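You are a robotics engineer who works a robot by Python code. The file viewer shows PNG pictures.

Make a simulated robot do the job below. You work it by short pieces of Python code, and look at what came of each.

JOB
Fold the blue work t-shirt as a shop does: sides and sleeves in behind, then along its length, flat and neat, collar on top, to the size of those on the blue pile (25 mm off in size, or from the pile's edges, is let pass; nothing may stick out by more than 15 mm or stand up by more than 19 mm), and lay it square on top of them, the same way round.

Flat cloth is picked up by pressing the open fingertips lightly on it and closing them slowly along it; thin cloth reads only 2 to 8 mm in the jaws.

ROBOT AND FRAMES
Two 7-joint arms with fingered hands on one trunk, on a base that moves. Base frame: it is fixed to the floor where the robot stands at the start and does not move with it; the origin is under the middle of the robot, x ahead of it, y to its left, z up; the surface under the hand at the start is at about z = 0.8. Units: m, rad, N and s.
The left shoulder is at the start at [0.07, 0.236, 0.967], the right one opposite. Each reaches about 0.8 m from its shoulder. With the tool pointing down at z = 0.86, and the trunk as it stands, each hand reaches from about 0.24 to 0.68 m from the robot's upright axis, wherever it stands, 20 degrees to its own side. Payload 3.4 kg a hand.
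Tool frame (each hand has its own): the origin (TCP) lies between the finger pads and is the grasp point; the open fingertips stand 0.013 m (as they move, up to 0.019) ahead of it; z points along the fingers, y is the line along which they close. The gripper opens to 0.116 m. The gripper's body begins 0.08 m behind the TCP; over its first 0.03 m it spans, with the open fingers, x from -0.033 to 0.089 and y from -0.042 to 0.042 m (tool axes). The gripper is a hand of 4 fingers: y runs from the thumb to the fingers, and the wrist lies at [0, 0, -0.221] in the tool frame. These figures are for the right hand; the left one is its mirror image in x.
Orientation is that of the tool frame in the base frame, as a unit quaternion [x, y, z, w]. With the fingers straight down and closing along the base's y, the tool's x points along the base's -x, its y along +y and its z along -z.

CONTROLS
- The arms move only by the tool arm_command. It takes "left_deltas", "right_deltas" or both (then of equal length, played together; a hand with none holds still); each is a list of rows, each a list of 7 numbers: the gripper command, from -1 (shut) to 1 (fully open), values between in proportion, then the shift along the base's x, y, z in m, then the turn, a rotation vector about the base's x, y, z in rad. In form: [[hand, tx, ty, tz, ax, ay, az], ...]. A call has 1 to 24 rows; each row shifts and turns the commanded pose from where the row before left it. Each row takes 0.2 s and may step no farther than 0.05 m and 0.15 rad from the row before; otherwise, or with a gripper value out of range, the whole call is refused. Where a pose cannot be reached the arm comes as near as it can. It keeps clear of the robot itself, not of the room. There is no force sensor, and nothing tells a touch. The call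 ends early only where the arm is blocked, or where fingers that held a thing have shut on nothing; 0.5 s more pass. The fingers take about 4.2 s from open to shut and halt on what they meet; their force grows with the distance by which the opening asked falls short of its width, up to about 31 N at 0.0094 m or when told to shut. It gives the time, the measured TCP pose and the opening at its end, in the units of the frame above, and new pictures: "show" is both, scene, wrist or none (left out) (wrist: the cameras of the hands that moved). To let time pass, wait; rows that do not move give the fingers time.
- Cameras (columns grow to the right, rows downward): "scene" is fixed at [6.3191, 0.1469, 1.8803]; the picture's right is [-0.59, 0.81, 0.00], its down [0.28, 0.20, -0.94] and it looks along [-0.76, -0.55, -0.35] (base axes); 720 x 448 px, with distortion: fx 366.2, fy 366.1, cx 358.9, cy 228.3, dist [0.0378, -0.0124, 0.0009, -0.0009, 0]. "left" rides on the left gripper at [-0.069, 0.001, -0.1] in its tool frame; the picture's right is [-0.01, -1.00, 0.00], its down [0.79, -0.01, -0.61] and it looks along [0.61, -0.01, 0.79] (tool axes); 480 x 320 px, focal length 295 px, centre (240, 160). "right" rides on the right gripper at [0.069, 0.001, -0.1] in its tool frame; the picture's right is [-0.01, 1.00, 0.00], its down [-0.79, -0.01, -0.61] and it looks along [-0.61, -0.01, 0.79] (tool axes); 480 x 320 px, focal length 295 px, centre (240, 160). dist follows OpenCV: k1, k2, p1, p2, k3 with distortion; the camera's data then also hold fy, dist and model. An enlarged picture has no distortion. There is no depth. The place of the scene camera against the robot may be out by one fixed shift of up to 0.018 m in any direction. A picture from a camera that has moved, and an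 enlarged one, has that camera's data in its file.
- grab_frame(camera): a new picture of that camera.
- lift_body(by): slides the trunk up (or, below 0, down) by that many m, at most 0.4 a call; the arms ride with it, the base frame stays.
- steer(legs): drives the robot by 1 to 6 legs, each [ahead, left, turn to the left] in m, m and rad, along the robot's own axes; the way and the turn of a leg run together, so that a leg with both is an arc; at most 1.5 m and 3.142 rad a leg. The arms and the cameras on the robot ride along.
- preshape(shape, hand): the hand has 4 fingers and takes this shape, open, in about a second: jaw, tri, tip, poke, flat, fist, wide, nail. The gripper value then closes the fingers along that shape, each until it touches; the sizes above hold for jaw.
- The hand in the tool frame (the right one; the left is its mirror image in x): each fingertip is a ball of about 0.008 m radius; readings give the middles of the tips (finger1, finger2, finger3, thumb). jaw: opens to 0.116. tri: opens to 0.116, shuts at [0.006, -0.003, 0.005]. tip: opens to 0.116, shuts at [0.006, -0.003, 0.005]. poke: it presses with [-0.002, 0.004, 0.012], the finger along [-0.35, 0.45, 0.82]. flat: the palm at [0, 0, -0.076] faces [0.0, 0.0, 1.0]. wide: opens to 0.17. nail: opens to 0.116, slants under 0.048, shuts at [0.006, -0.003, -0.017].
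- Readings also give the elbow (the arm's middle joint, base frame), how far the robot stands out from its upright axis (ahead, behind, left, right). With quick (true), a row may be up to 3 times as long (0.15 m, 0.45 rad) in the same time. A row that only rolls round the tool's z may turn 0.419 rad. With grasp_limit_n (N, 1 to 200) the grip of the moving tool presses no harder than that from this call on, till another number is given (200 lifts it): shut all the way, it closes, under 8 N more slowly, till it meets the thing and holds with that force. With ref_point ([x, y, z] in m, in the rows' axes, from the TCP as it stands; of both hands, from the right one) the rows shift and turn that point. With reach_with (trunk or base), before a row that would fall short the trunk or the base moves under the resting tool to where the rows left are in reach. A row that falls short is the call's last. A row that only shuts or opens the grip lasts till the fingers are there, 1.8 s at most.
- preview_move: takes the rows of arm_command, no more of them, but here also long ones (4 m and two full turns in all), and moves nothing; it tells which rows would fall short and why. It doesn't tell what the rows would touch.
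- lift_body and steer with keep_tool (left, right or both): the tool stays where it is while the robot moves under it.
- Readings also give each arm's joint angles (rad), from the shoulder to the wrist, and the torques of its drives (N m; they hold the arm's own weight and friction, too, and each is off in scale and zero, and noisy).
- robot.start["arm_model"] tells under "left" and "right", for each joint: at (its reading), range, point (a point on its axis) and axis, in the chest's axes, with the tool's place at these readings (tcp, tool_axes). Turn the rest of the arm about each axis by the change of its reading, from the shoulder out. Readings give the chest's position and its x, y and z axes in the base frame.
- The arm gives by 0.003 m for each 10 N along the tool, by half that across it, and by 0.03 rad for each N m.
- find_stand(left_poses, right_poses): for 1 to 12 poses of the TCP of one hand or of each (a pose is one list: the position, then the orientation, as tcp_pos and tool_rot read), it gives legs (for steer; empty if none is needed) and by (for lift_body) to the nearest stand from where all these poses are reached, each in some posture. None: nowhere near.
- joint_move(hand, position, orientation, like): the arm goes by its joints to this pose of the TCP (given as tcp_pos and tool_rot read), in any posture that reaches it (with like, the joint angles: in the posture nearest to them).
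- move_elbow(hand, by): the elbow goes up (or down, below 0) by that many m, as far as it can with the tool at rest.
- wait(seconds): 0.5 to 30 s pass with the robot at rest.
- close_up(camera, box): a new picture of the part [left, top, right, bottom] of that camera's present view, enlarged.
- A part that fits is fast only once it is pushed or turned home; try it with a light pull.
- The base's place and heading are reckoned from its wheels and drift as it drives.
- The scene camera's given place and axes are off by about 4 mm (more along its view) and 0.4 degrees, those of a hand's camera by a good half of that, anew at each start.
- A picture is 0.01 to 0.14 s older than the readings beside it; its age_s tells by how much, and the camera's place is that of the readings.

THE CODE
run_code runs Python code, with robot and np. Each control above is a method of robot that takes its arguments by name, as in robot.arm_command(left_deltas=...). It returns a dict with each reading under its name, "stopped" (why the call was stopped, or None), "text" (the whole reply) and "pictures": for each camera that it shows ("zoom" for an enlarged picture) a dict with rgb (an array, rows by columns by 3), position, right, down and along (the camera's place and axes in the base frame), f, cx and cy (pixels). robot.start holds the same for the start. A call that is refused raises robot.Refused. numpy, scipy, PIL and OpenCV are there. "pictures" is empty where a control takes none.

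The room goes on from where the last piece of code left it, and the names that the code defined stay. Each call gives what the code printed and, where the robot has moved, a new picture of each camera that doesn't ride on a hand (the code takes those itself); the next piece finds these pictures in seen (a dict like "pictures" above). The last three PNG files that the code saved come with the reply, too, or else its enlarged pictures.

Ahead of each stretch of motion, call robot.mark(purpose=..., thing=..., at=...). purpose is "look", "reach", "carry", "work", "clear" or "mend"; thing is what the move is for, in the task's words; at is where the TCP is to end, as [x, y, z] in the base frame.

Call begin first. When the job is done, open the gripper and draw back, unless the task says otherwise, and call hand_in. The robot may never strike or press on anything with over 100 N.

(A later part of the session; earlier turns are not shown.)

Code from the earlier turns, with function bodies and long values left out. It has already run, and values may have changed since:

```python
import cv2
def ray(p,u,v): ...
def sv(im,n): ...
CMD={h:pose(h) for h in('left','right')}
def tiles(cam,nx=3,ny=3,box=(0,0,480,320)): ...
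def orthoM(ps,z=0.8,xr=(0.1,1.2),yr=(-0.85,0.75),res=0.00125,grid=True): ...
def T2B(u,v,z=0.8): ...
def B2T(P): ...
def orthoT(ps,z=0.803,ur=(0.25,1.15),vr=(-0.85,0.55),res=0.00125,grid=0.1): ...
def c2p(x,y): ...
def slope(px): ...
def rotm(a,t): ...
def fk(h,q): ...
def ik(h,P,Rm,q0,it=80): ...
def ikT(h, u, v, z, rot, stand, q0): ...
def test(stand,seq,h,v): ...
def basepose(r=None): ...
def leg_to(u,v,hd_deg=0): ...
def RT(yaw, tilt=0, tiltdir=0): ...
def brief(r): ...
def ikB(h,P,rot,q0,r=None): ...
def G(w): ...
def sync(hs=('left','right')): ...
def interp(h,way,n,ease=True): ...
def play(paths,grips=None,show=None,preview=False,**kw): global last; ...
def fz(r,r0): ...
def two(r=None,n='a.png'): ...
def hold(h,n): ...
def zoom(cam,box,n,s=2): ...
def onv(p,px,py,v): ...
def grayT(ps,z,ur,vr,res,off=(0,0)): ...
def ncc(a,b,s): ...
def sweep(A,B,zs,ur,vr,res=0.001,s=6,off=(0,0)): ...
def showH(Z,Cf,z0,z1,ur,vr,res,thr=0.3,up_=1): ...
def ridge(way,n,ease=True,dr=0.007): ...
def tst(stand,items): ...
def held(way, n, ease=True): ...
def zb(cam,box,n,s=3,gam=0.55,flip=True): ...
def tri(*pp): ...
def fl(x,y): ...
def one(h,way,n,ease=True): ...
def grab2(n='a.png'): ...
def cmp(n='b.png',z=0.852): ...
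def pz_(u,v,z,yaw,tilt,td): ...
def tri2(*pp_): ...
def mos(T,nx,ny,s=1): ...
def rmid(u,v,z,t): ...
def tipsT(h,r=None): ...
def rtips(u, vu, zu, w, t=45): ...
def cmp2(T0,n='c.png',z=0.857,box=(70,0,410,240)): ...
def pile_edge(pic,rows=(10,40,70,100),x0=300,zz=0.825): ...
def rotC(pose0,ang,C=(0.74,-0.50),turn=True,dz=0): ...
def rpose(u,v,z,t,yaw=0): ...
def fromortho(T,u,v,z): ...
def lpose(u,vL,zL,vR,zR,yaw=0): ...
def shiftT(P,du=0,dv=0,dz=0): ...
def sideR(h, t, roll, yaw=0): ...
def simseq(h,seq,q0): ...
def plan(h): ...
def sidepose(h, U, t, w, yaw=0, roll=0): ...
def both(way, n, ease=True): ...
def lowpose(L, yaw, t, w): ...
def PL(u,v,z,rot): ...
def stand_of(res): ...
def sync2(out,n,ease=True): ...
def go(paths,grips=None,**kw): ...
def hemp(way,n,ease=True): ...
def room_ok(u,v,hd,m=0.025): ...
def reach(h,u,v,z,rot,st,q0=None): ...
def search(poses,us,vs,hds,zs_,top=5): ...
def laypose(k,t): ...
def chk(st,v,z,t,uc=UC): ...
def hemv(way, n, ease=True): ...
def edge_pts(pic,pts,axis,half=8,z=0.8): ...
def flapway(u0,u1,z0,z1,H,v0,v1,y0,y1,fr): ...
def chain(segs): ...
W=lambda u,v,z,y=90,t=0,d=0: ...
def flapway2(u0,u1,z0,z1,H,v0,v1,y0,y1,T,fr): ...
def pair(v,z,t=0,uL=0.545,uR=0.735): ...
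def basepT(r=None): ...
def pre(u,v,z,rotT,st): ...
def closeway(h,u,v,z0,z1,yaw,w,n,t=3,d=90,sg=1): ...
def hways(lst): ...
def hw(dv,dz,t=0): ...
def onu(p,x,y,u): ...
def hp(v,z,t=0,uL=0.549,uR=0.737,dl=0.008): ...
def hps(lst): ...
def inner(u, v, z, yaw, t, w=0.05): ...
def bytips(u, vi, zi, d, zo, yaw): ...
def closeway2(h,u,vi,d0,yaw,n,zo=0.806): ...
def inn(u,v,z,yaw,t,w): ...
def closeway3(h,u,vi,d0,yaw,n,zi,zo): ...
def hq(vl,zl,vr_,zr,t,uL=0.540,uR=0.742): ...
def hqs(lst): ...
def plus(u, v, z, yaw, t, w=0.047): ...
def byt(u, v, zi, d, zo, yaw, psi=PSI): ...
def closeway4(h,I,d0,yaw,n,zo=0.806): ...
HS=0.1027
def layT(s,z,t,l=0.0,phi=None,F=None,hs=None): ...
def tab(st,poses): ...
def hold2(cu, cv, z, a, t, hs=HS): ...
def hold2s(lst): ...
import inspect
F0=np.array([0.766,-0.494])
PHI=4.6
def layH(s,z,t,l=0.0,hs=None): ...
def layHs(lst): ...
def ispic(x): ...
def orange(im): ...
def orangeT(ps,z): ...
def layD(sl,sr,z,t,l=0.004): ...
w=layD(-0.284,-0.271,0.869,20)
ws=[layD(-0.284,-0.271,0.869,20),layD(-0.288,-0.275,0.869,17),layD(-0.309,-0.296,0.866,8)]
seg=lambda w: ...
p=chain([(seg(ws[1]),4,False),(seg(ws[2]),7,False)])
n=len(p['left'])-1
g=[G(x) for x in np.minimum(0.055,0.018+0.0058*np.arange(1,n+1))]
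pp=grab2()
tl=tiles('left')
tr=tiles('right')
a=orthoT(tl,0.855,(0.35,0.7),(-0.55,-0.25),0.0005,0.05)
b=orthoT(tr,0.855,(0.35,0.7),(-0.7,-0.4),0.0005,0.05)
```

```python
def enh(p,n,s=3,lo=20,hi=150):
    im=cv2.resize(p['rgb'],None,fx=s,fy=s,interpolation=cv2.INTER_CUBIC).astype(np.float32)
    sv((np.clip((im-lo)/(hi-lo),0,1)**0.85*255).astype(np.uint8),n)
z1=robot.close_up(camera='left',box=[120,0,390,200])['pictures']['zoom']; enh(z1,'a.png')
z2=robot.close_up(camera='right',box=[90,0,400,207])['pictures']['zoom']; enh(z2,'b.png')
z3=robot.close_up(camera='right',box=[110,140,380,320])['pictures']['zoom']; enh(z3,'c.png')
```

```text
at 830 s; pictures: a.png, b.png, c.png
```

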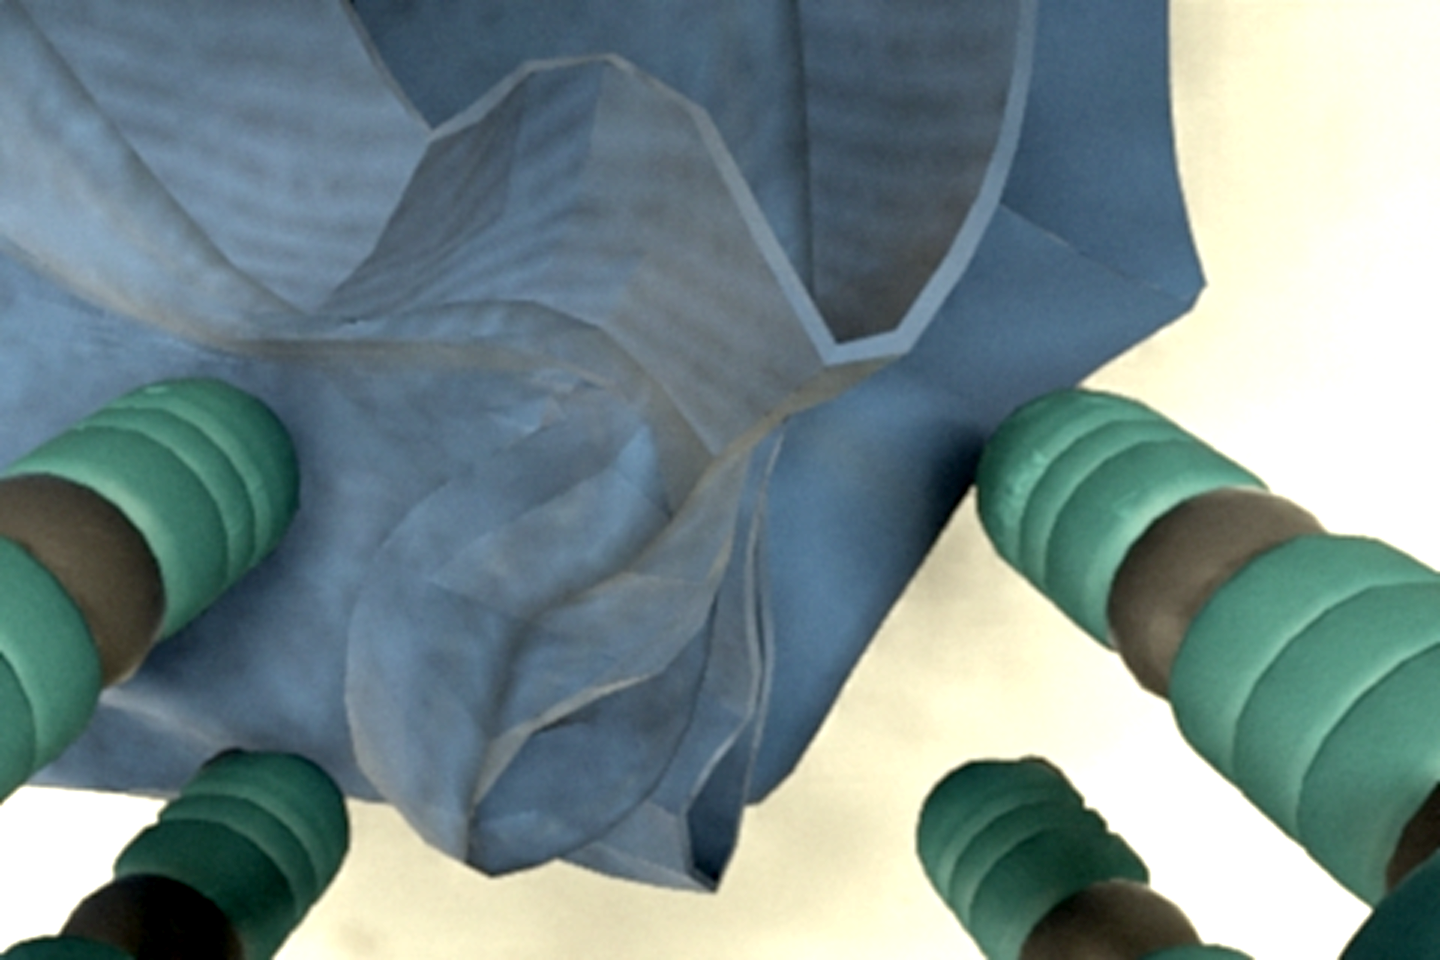

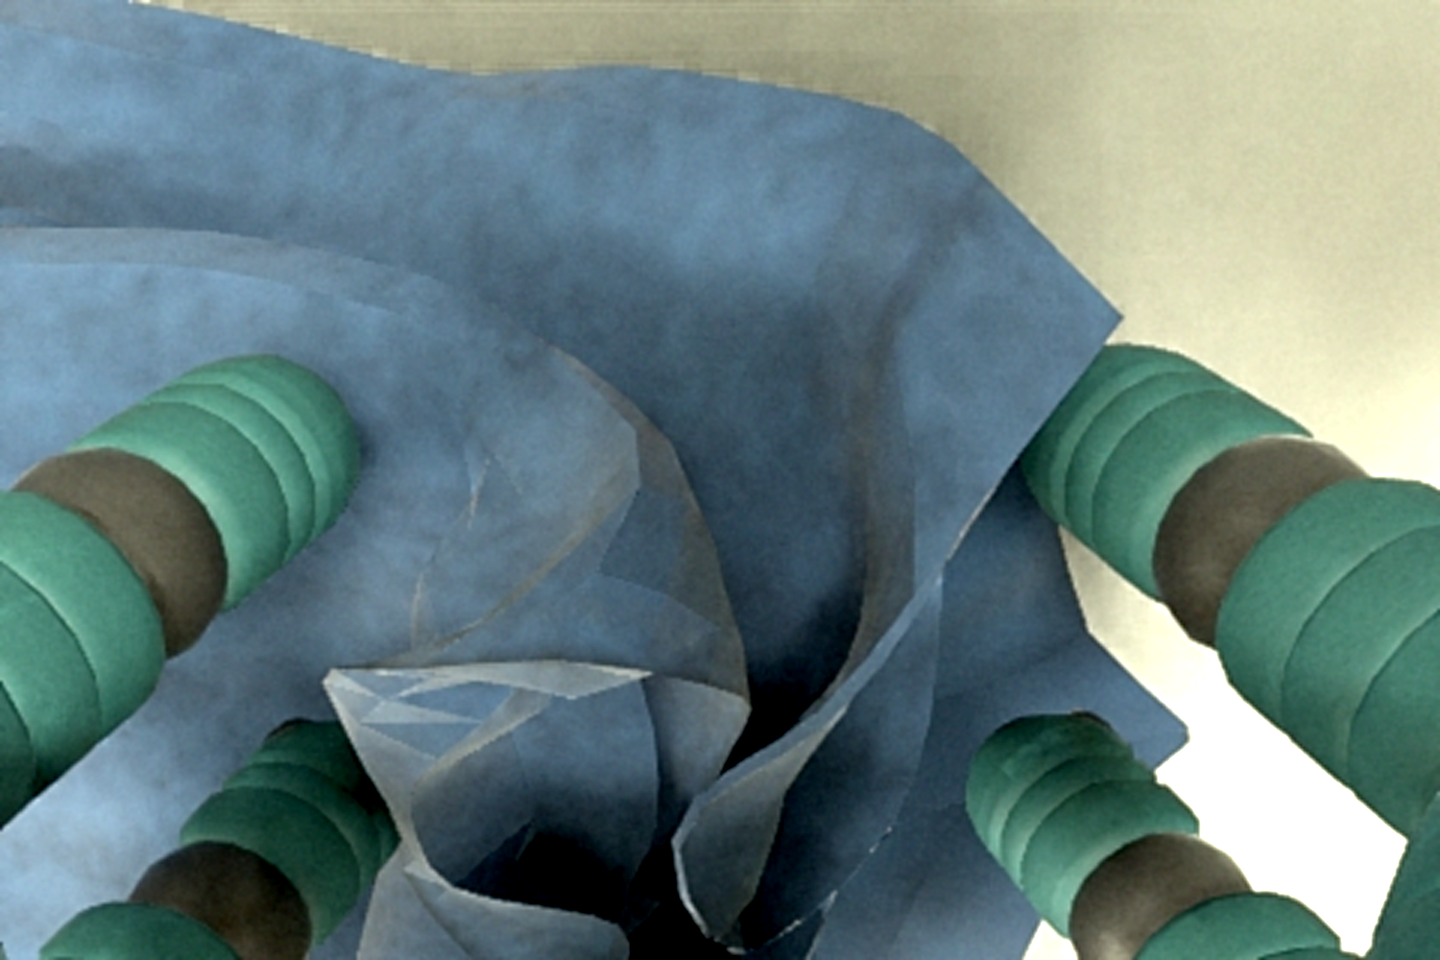

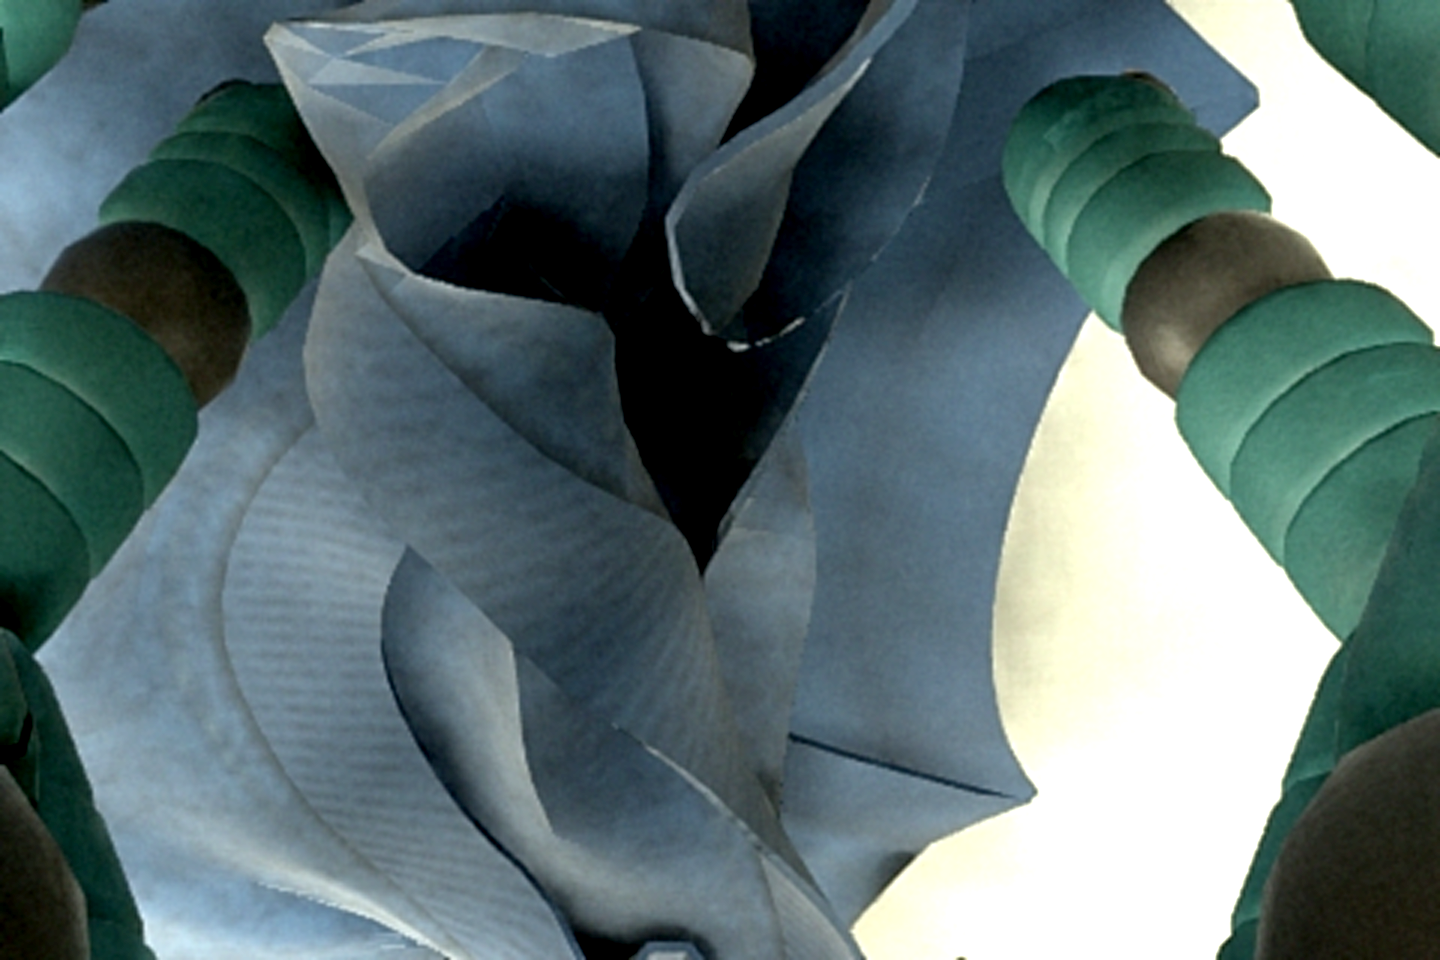

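```python
def ax(s,l,z,t=0,dy=0,h='left'):
    e=np.array([np.cos(np.radians(PHI)),np.sin(np.radians(PHI))]); nrm=np.array([-e[1],e[0]]); c=F0+s*e+l*nrm
    return W(c[0],c[1],z,PHI+dy+(-90 if h=='left' else 90),t,PHI+dy)
def toS(P):
    e=np.array([np.cos(np.radians(PHI)),np.sin(np.radians(PHI))]); nrm=np.array([-e[1],e[0]]); d=np.asarray(P)[...,:2]-F0
    return np.stack([d@e,d@nrm],-1)
print(toS(B2T(CMD['left'][0])),toS(B2T(CMD['right'][0])))
ways={'left':[ax(-0.345,0.104,0.866,6,2,'left'),ax(-0.385,0.102,0.861,4,0,'left'),ax(-0.402,0.102,0.862,3,0,'left')],
      'right':[ax(-0.338,-0.099,0.866,6,2,'right'),ax(-0.383,-0.099,0.861,4,0,'right'),ax(-0.402,-0.099,0.862,3,0,'right')]}
p=sync2(ways,12)
robot.mark(purpose='work',thing='shoulders and collar of the folded blue t-shirt (stroke flat)',at=list(map(float,p['right'][-1][0])))
go(p)
pp=grab2()
tl=tiles('left'); tr=tiles('right')
print(tipsT('left'),tipsT('right'))
```

```text
[-0.30898702  0.10649492] [-0.29601298 -0.09849492]
every row is in reach
t 833.1 stopped None base [0.1115, -0.4898, 0.217] chest [0.1166, -0.4866, 1.2232]
left T [ 0.3554 -0.4264  0.863 ] w 0.0547 zaxis [ 0.057  0.007 -0.998] xaxis [-0.079  0.997  0.002] q [1.377, 0.483, -1.881, 2.138, -2.0, 1.346, -1.405] tq [8.82, 0.52, 5.82, 1.01, 0.04, -0.05, -0.08]
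right T [ 0.3715 -0.6268  0.863 ] w 0.0544 zaxis [ 0.055  0.011 -0.998] xaxis [ 0.083 -0.997 -0.007] q [1.424, 0.93, -1.967, 2.337, -2.066, 1.265, 1.51] tq [8.53, 0.08, 5.6, 4.05, 0.02, 0.02, -0.14]
[[ 0.3918 -0.4427  0.86  ]
 [ 0.389  -0.4055  0.8597]
 [ 0.3196 -0.41    0.8563]
 [ 0.322  -0.4475  0.8553]] [[ 0.3383 -0.6485  0.8558]
 [ 0.3346 -0.6107  0.8558]
 [ 0.4061 -0.6052  0.8602]
 [ 0.4088 -0.6417  0.8604]]
at 833 s; pictures: scene, a.png
```

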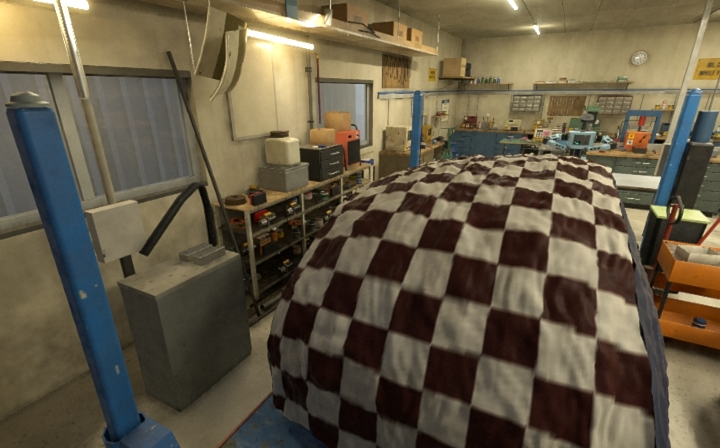

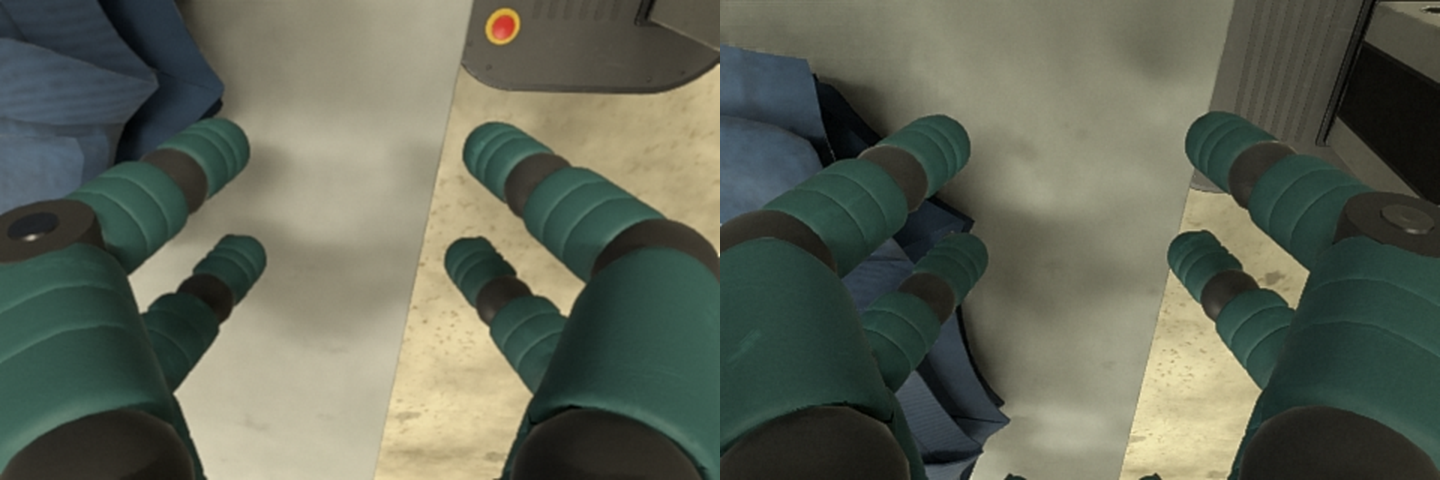

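```python
ways={'left':[W(0.365,-0.415,0.91,-80,3,4.6),W(0.42,-0.36,1.0,-20,3,4.6),W(0.50,-0.335,1.07,45,4,4.6),W(0.56,-0.33,1.10,94.6,5,4.6)],
      'right':[W(0.38,-0.63,0.91,94.6,3,4.6),W(0.44,-0.65,1.0,94.6,3,4.6),W(0.52,-0.665,1.07,94.6,4,4.6),W(0.575,-0.675,1.10,94.6,5,4.6)]}
p=sync2(ways,24,False)
robot.mark(purpose='clear',thing='folded blue work t-shirt on the pile',at=list(map(float,p['right'][-1][0])))
go(p,{'left':1.0,'right':1.0})
pp=grab2()
TLo=tiles('left',4,3); TRo=tiles('right',4,3)
a=orthoT(TLo,0.855,(0.35,0.85),(-0.72,-0.28),0.0006,0.05); b=orthoT(TRo,0.855,(0.35,0.85),(-0.72,-0.28),0.0006,0.05)
sv(np.hstack([a,b]),'b.png')
```

```text
every row is in reach
t 838.5 stopped None base [0.1115, -0.4898, 0.217] chest [0.1177, -0.4862, 1.2232]
left T [ 0.5593 -0.3319  1.1005] w 0.1159 zaxis [ 0.081  0.007 -0.997] xaxis [ 0.077 -0.997 -0.001] q [1.742, 0.553, -1.497, 1.515, -1.504, 1.695, 0.963] tq [12.9, -0.48, 6.63, -1.16, 0.07, 0.08, -0.01]
right T [ 0.5732 -0.6767  1.1004] w 0.1156 zaxis [ 0.082  0.009 -0.997] xaxis [ 0.082 -0.997 -0.002] q [1.84, 0.85, -1.616, 1.669, -1.442, 1.648, 0.819] tq [13.64, -1.89, 7.19, 1.11, -0.17, -0.06, -0.08]
at 839 s; pictures: scene, a.png, b.png
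```

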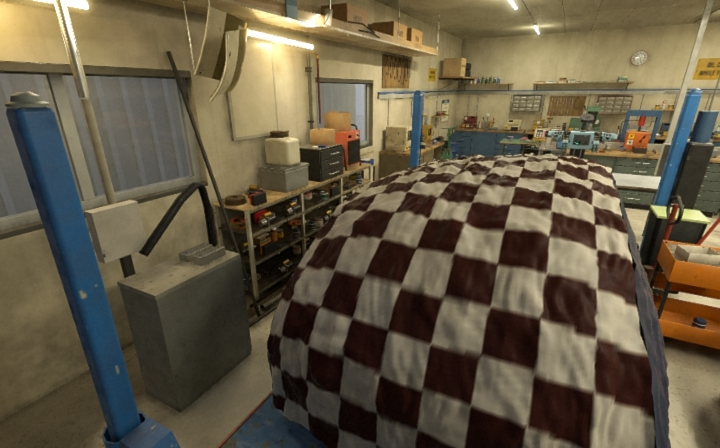

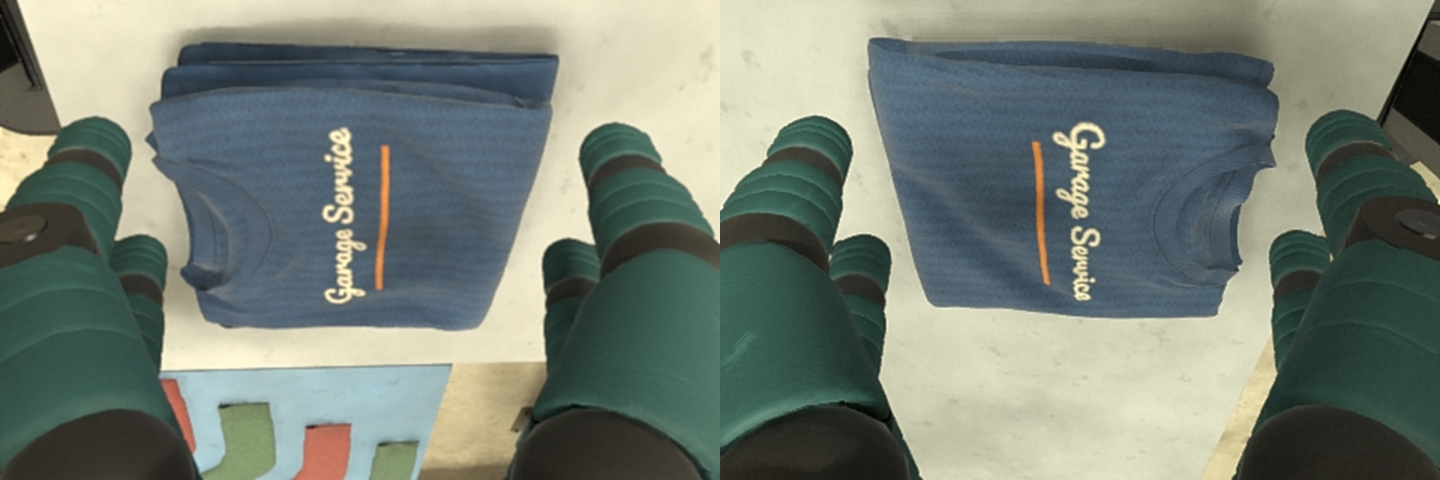

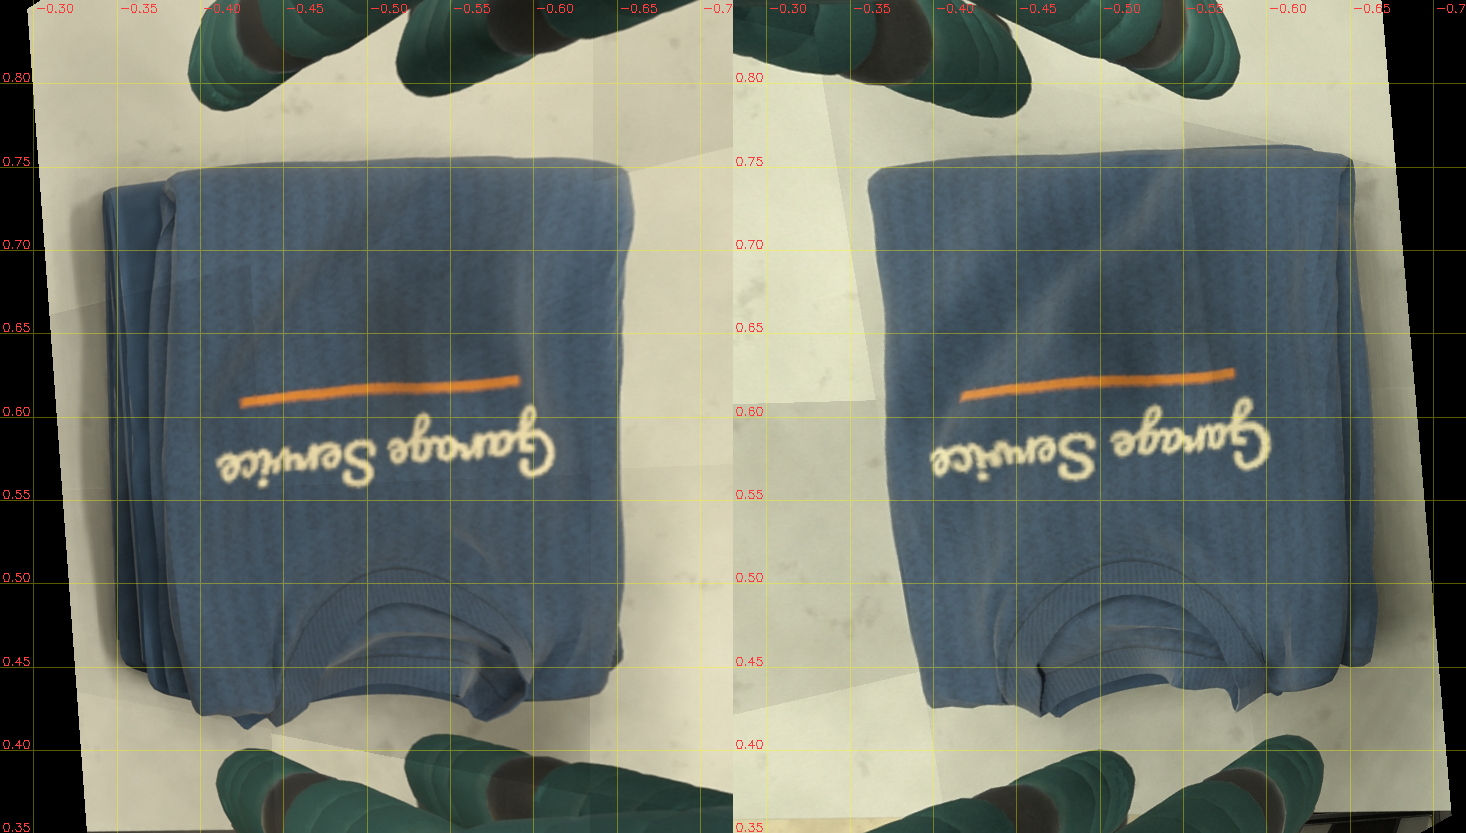

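```python
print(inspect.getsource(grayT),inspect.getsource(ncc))
print(B2T(TLo[0]['position']),B2T(TRo[0]['position']))
zl_=[robot.close_up(camera='left',box=b)['pictures']['zoom'] for b in ([85,20,235,120],[90,110,240,230],[270,20,390,110])]
zr_=[robot.close_up(camera='right',box=b)['pictures']['zoom'] for b in ([260,20,390,120],[250,110,390,225],[85,15,215,105])]
def E(p,lo=20,hi=170,w=720,h=480):
    im=cv2.resize(p['rgb'],None,fx=1.5,fy=1.5,interpolation=cv2.INTER_CUBIC).astype(np.float32)
    im=(np.clip((im-lo)/(hi-lo),0,1)**0.85*255).astype(np.uint8); o=np.zeros((h,w,3),np.uint8); o[:im.shape[0],:im.shape[1]]=im[:h,:w]; return o
sv(np.vstack([np.hstack([E(zl_[0]),E(zr_[0])]),np.hstack([E(zl_[1]),E(zr_[1])])]),'a.png')
sv(np.hstack([E(zl_[2]),E(zr_[2])]),'b.png')
```

```text
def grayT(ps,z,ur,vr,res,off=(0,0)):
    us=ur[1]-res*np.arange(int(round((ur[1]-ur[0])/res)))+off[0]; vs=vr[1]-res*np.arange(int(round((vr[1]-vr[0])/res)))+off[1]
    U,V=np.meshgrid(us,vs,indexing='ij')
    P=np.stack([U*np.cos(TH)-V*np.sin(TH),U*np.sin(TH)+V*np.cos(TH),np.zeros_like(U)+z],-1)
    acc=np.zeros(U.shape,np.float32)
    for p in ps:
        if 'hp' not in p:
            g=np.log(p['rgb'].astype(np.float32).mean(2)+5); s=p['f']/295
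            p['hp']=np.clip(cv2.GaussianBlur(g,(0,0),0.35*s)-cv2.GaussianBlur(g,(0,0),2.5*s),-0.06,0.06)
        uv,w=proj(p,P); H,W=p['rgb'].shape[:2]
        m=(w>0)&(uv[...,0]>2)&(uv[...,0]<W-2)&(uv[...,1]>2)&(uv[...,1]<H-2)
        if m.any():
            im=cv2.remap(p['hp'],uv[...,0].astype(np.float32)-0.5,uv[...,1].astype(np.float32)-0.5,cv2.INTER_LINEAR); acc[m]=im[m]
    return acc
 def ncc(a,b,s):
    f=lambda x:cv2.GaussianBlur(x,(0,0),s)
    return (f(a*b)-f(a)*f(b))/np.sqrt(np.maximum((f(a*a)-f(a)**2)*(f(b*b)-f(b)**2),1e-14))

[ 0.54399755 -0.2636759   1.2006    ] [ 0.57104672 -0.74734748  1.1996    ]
at 839 s; pictures: a.png, b.png
```

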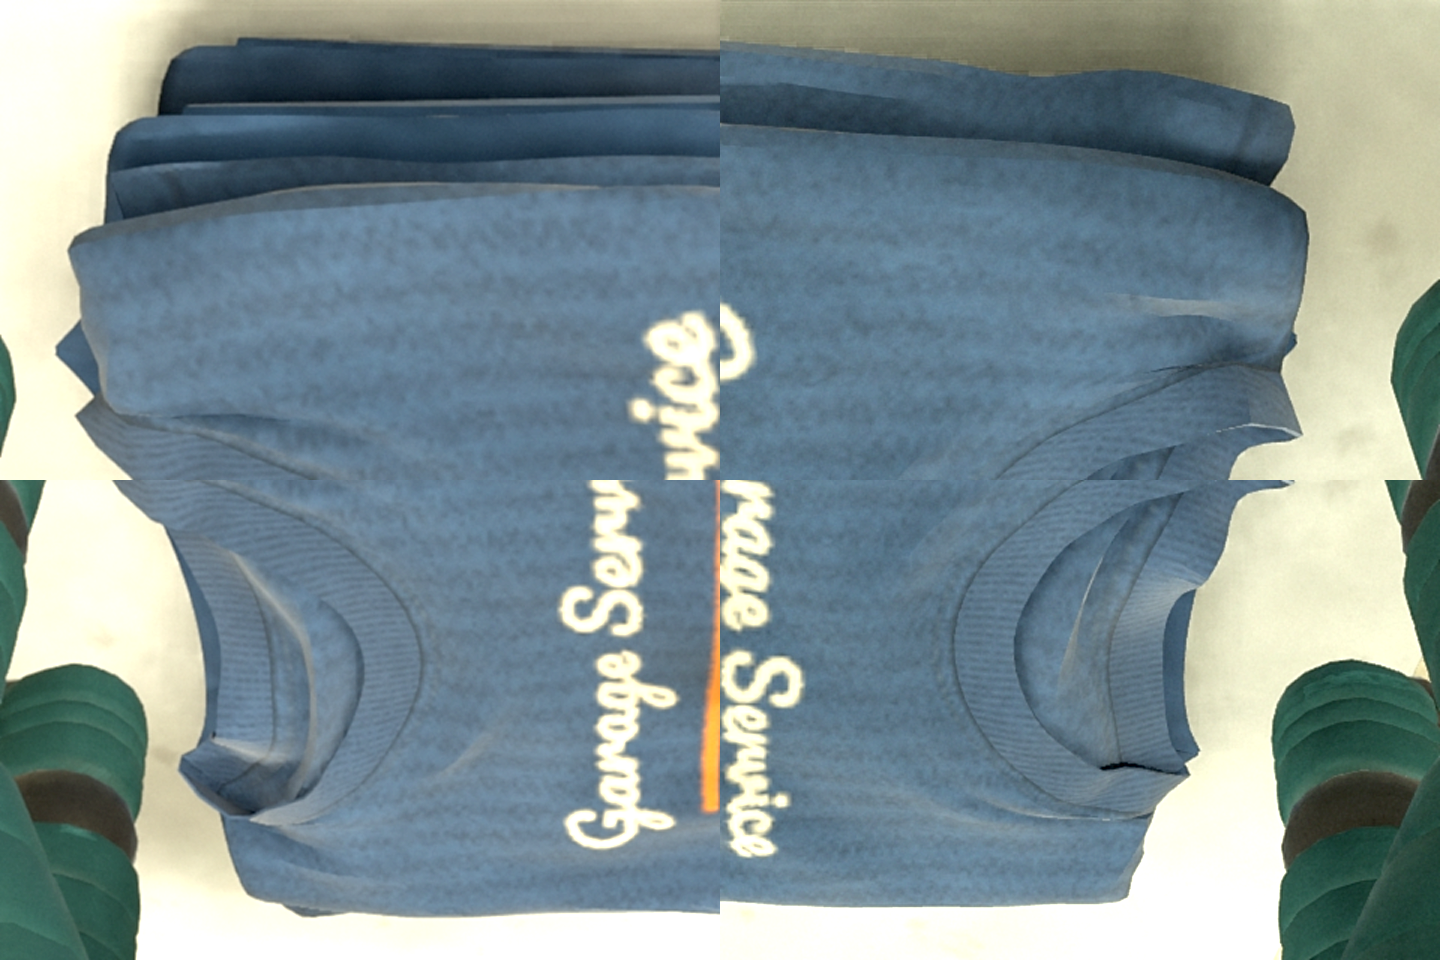

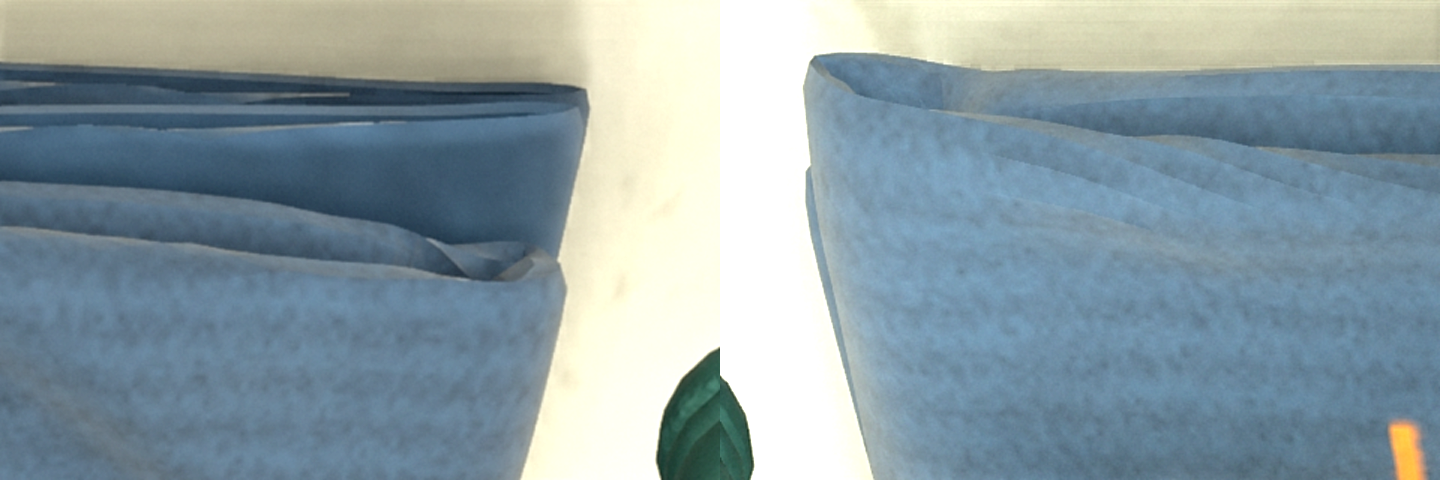

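```python
ur=(0.39,0.79); vr=(-0.69,-0.33); zs=np.arange(0.83,0.90,0.001)
best=[]
for du in np.arange(0.0,0.0075,0.001):
    Z,Cf=sweep(TLo,TRo,zs[::1],(0.52,0.74),(-0.62,-0.40),0.001,6,(du,0)); best.append((Cf.mean(),du))
print(best); du=max(best)[1]
Z,Cf=sweep(TLo,TRo,zs,ur,vr,0.0007,7,(du,0))
sv(showH(Z,Cf,0.845,0.89,ur,vr,0.0007,0.3,2),'a.png')
# table check
for (u0,u1,v0,v1) in ((0.77,0.80,-0.42,-0.33),(0.36,0.40,-0.40,-0.30),(0.45,0.7,-0.33,-0.305)):
    zz=np.arange(0.79,0.815,0.001); c=[float((grayT(TLo,z,(u0,u1),(v0,v1),0.001)*grayT(TRo,z,(u0,u1),(v0,v1),0.001,(du,0))).mean()) for z in zz]; print(zz[int(np.argmax(c))],max(c))
m=Cf>0.4; print(np.percentile(Z[m],[5,25,50,75,95,99]))
```

```text
[(np.float32(0.3701849), np.float64(0.0)), (np.float32(0.38599166), np.float64(0.001)), (np.float32(0.4221938), np.float64(0.002)), (np.float32(0.49574462), np.float64(0.003)), (np.float32(0.58693725), np.float64(0.004)), (np.float32(0.60285455), np.float64(0.005)), (np.float32(0.5248638), np.float64(0.006)), (np.float32(0.44965494), np.float64(0.007))]
0.8140000000000001 0.00014834103058092296
0.801 1.0606428986648098e-05
0.8140000000000001 6.041870619810652e-06
[0.831 0.847 0.858 0.863 0.892 0.899]
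at 839 s; pictures: a.png
```

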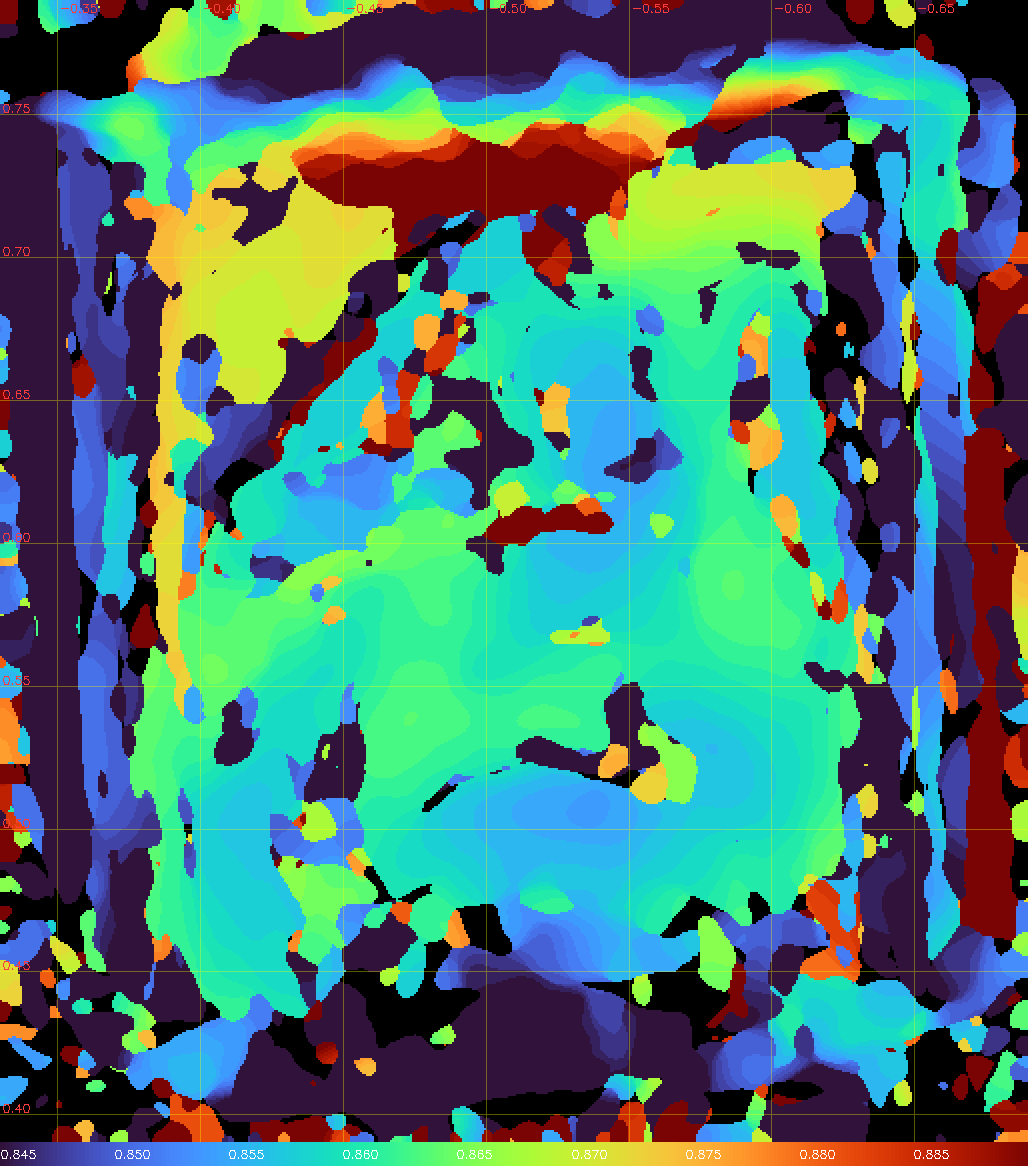

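```python
def triO(pl_,xl,yl,pr_,xr,yr,du=0.0047):
    A=np.zeros((3,3));b=np.zeros(3)
    for p,x,y,o_ in ((pl_,xl,yl,0),(pr_,xr,yr,du)):
        o,d=ray(p,x,y); o=o-T2B(o_,0,0); M=np.eye(3)-np.outer(d,d);A+=M;b+=M@o
    X=np.linalg.solve(A,b); return B2T(X).round(4)
for z in (0.86,0.875):
    a=orthoT(TLo,z,(0.39,0.53),(-0.67,-0.35),0.00025,0.02); b=orthoT(TRo,z,(0.3947,0.5347),(-0.67,-0.35),0.00025,0.02)
    f=lambda im:(np.clip((im.astype(np.float32)-20)/150,0,1)**0.85*255).astype(np.uint8)
    sv(np.vstack([f(a),f(b)]),'a.png' if z==0.86 else 'b.png')
```

```text
at 839 s; pictures: a.png, b.png
```

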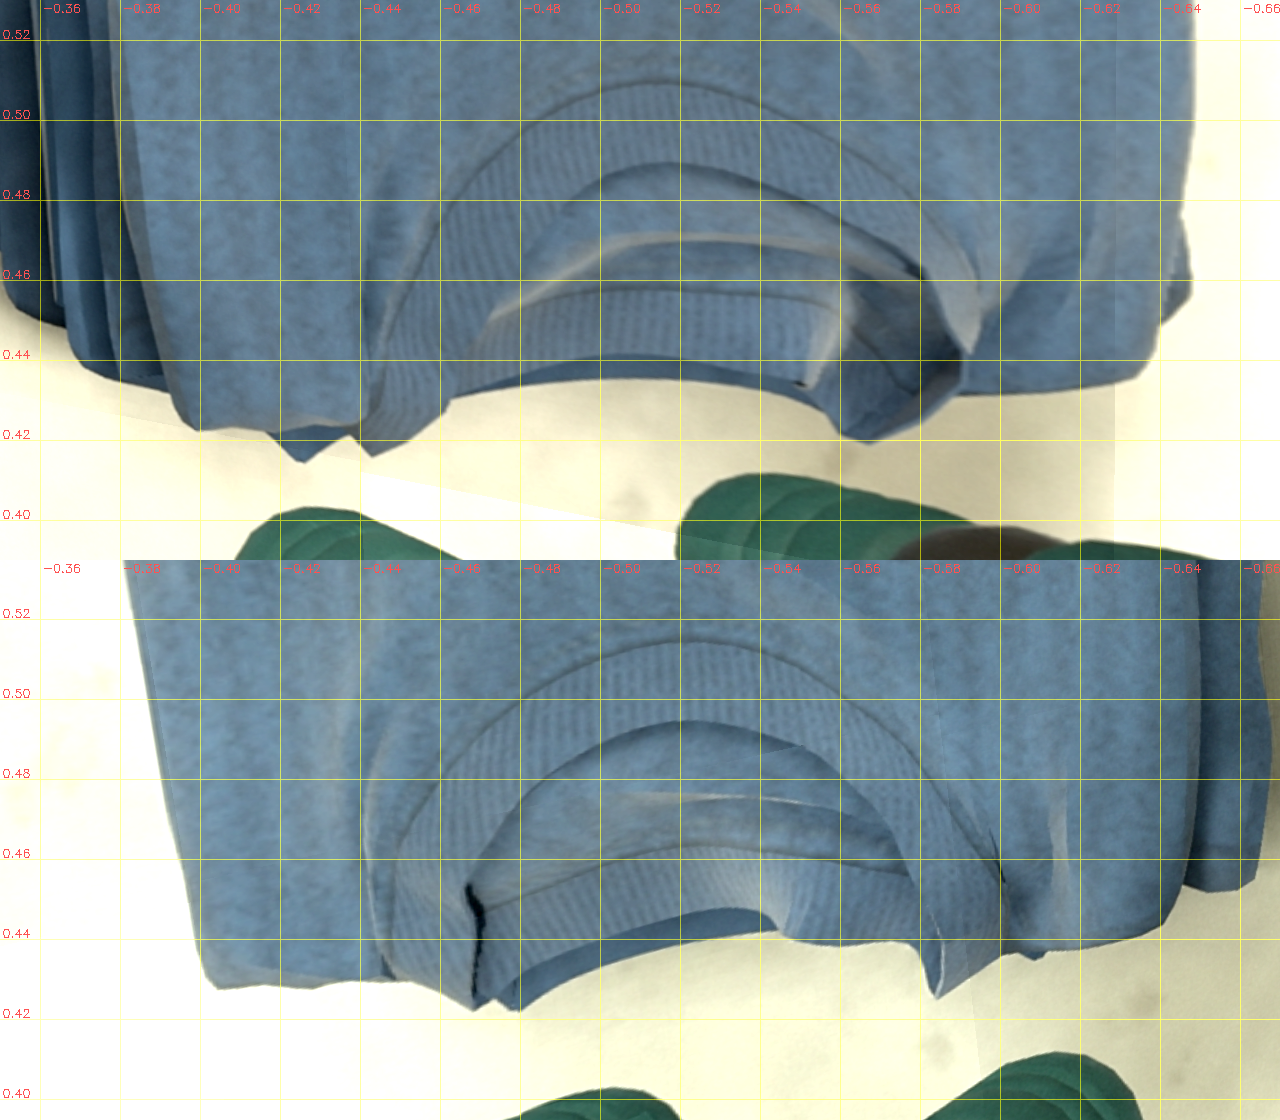

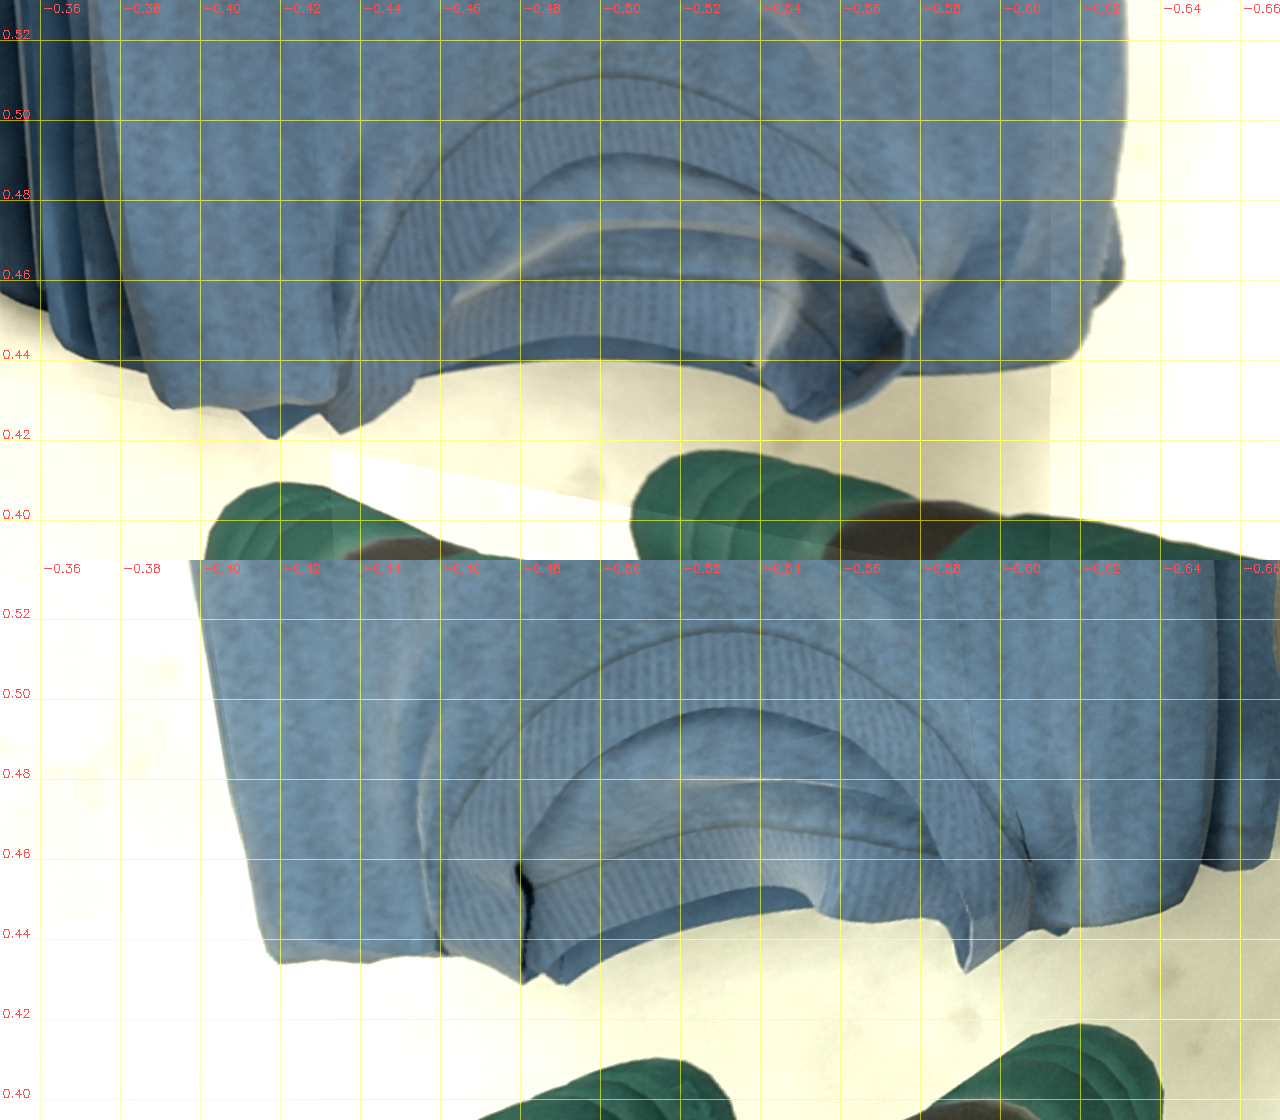

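```python
f2=lambda im:(np.clip((im.astype(np.float32)-110)/110,0,1)*255).astype(np.uint8)
a=orthoT(TLo,0.801,(0.33,0.86),(-0.78,-0.25),0.0007,0.05); b=orthoT(TRo,0.801,(0.33,0.86),(-0.78,-0.25),0.0007,0.05)
sv(np.hstack([f2(a),f2(b)]),'a.png')
f=lambda im:(np.clip((im.astype(np.float32)-20)/150,0,1)**0.85*255).astype(np.uint8)
a=orthoT(TLo,0.85,(0.66,0.80),(-0.68,-0.33),0.00025,0.02); b=orthoT(TRo,0.85,(0.66,0.80),(-0.68,-0.33),0.00025,0.02)
sv(np.vstack([f(a),f(b)]),'b.png')
```

```text
at 839 s; pictures: a.png, b.png
```

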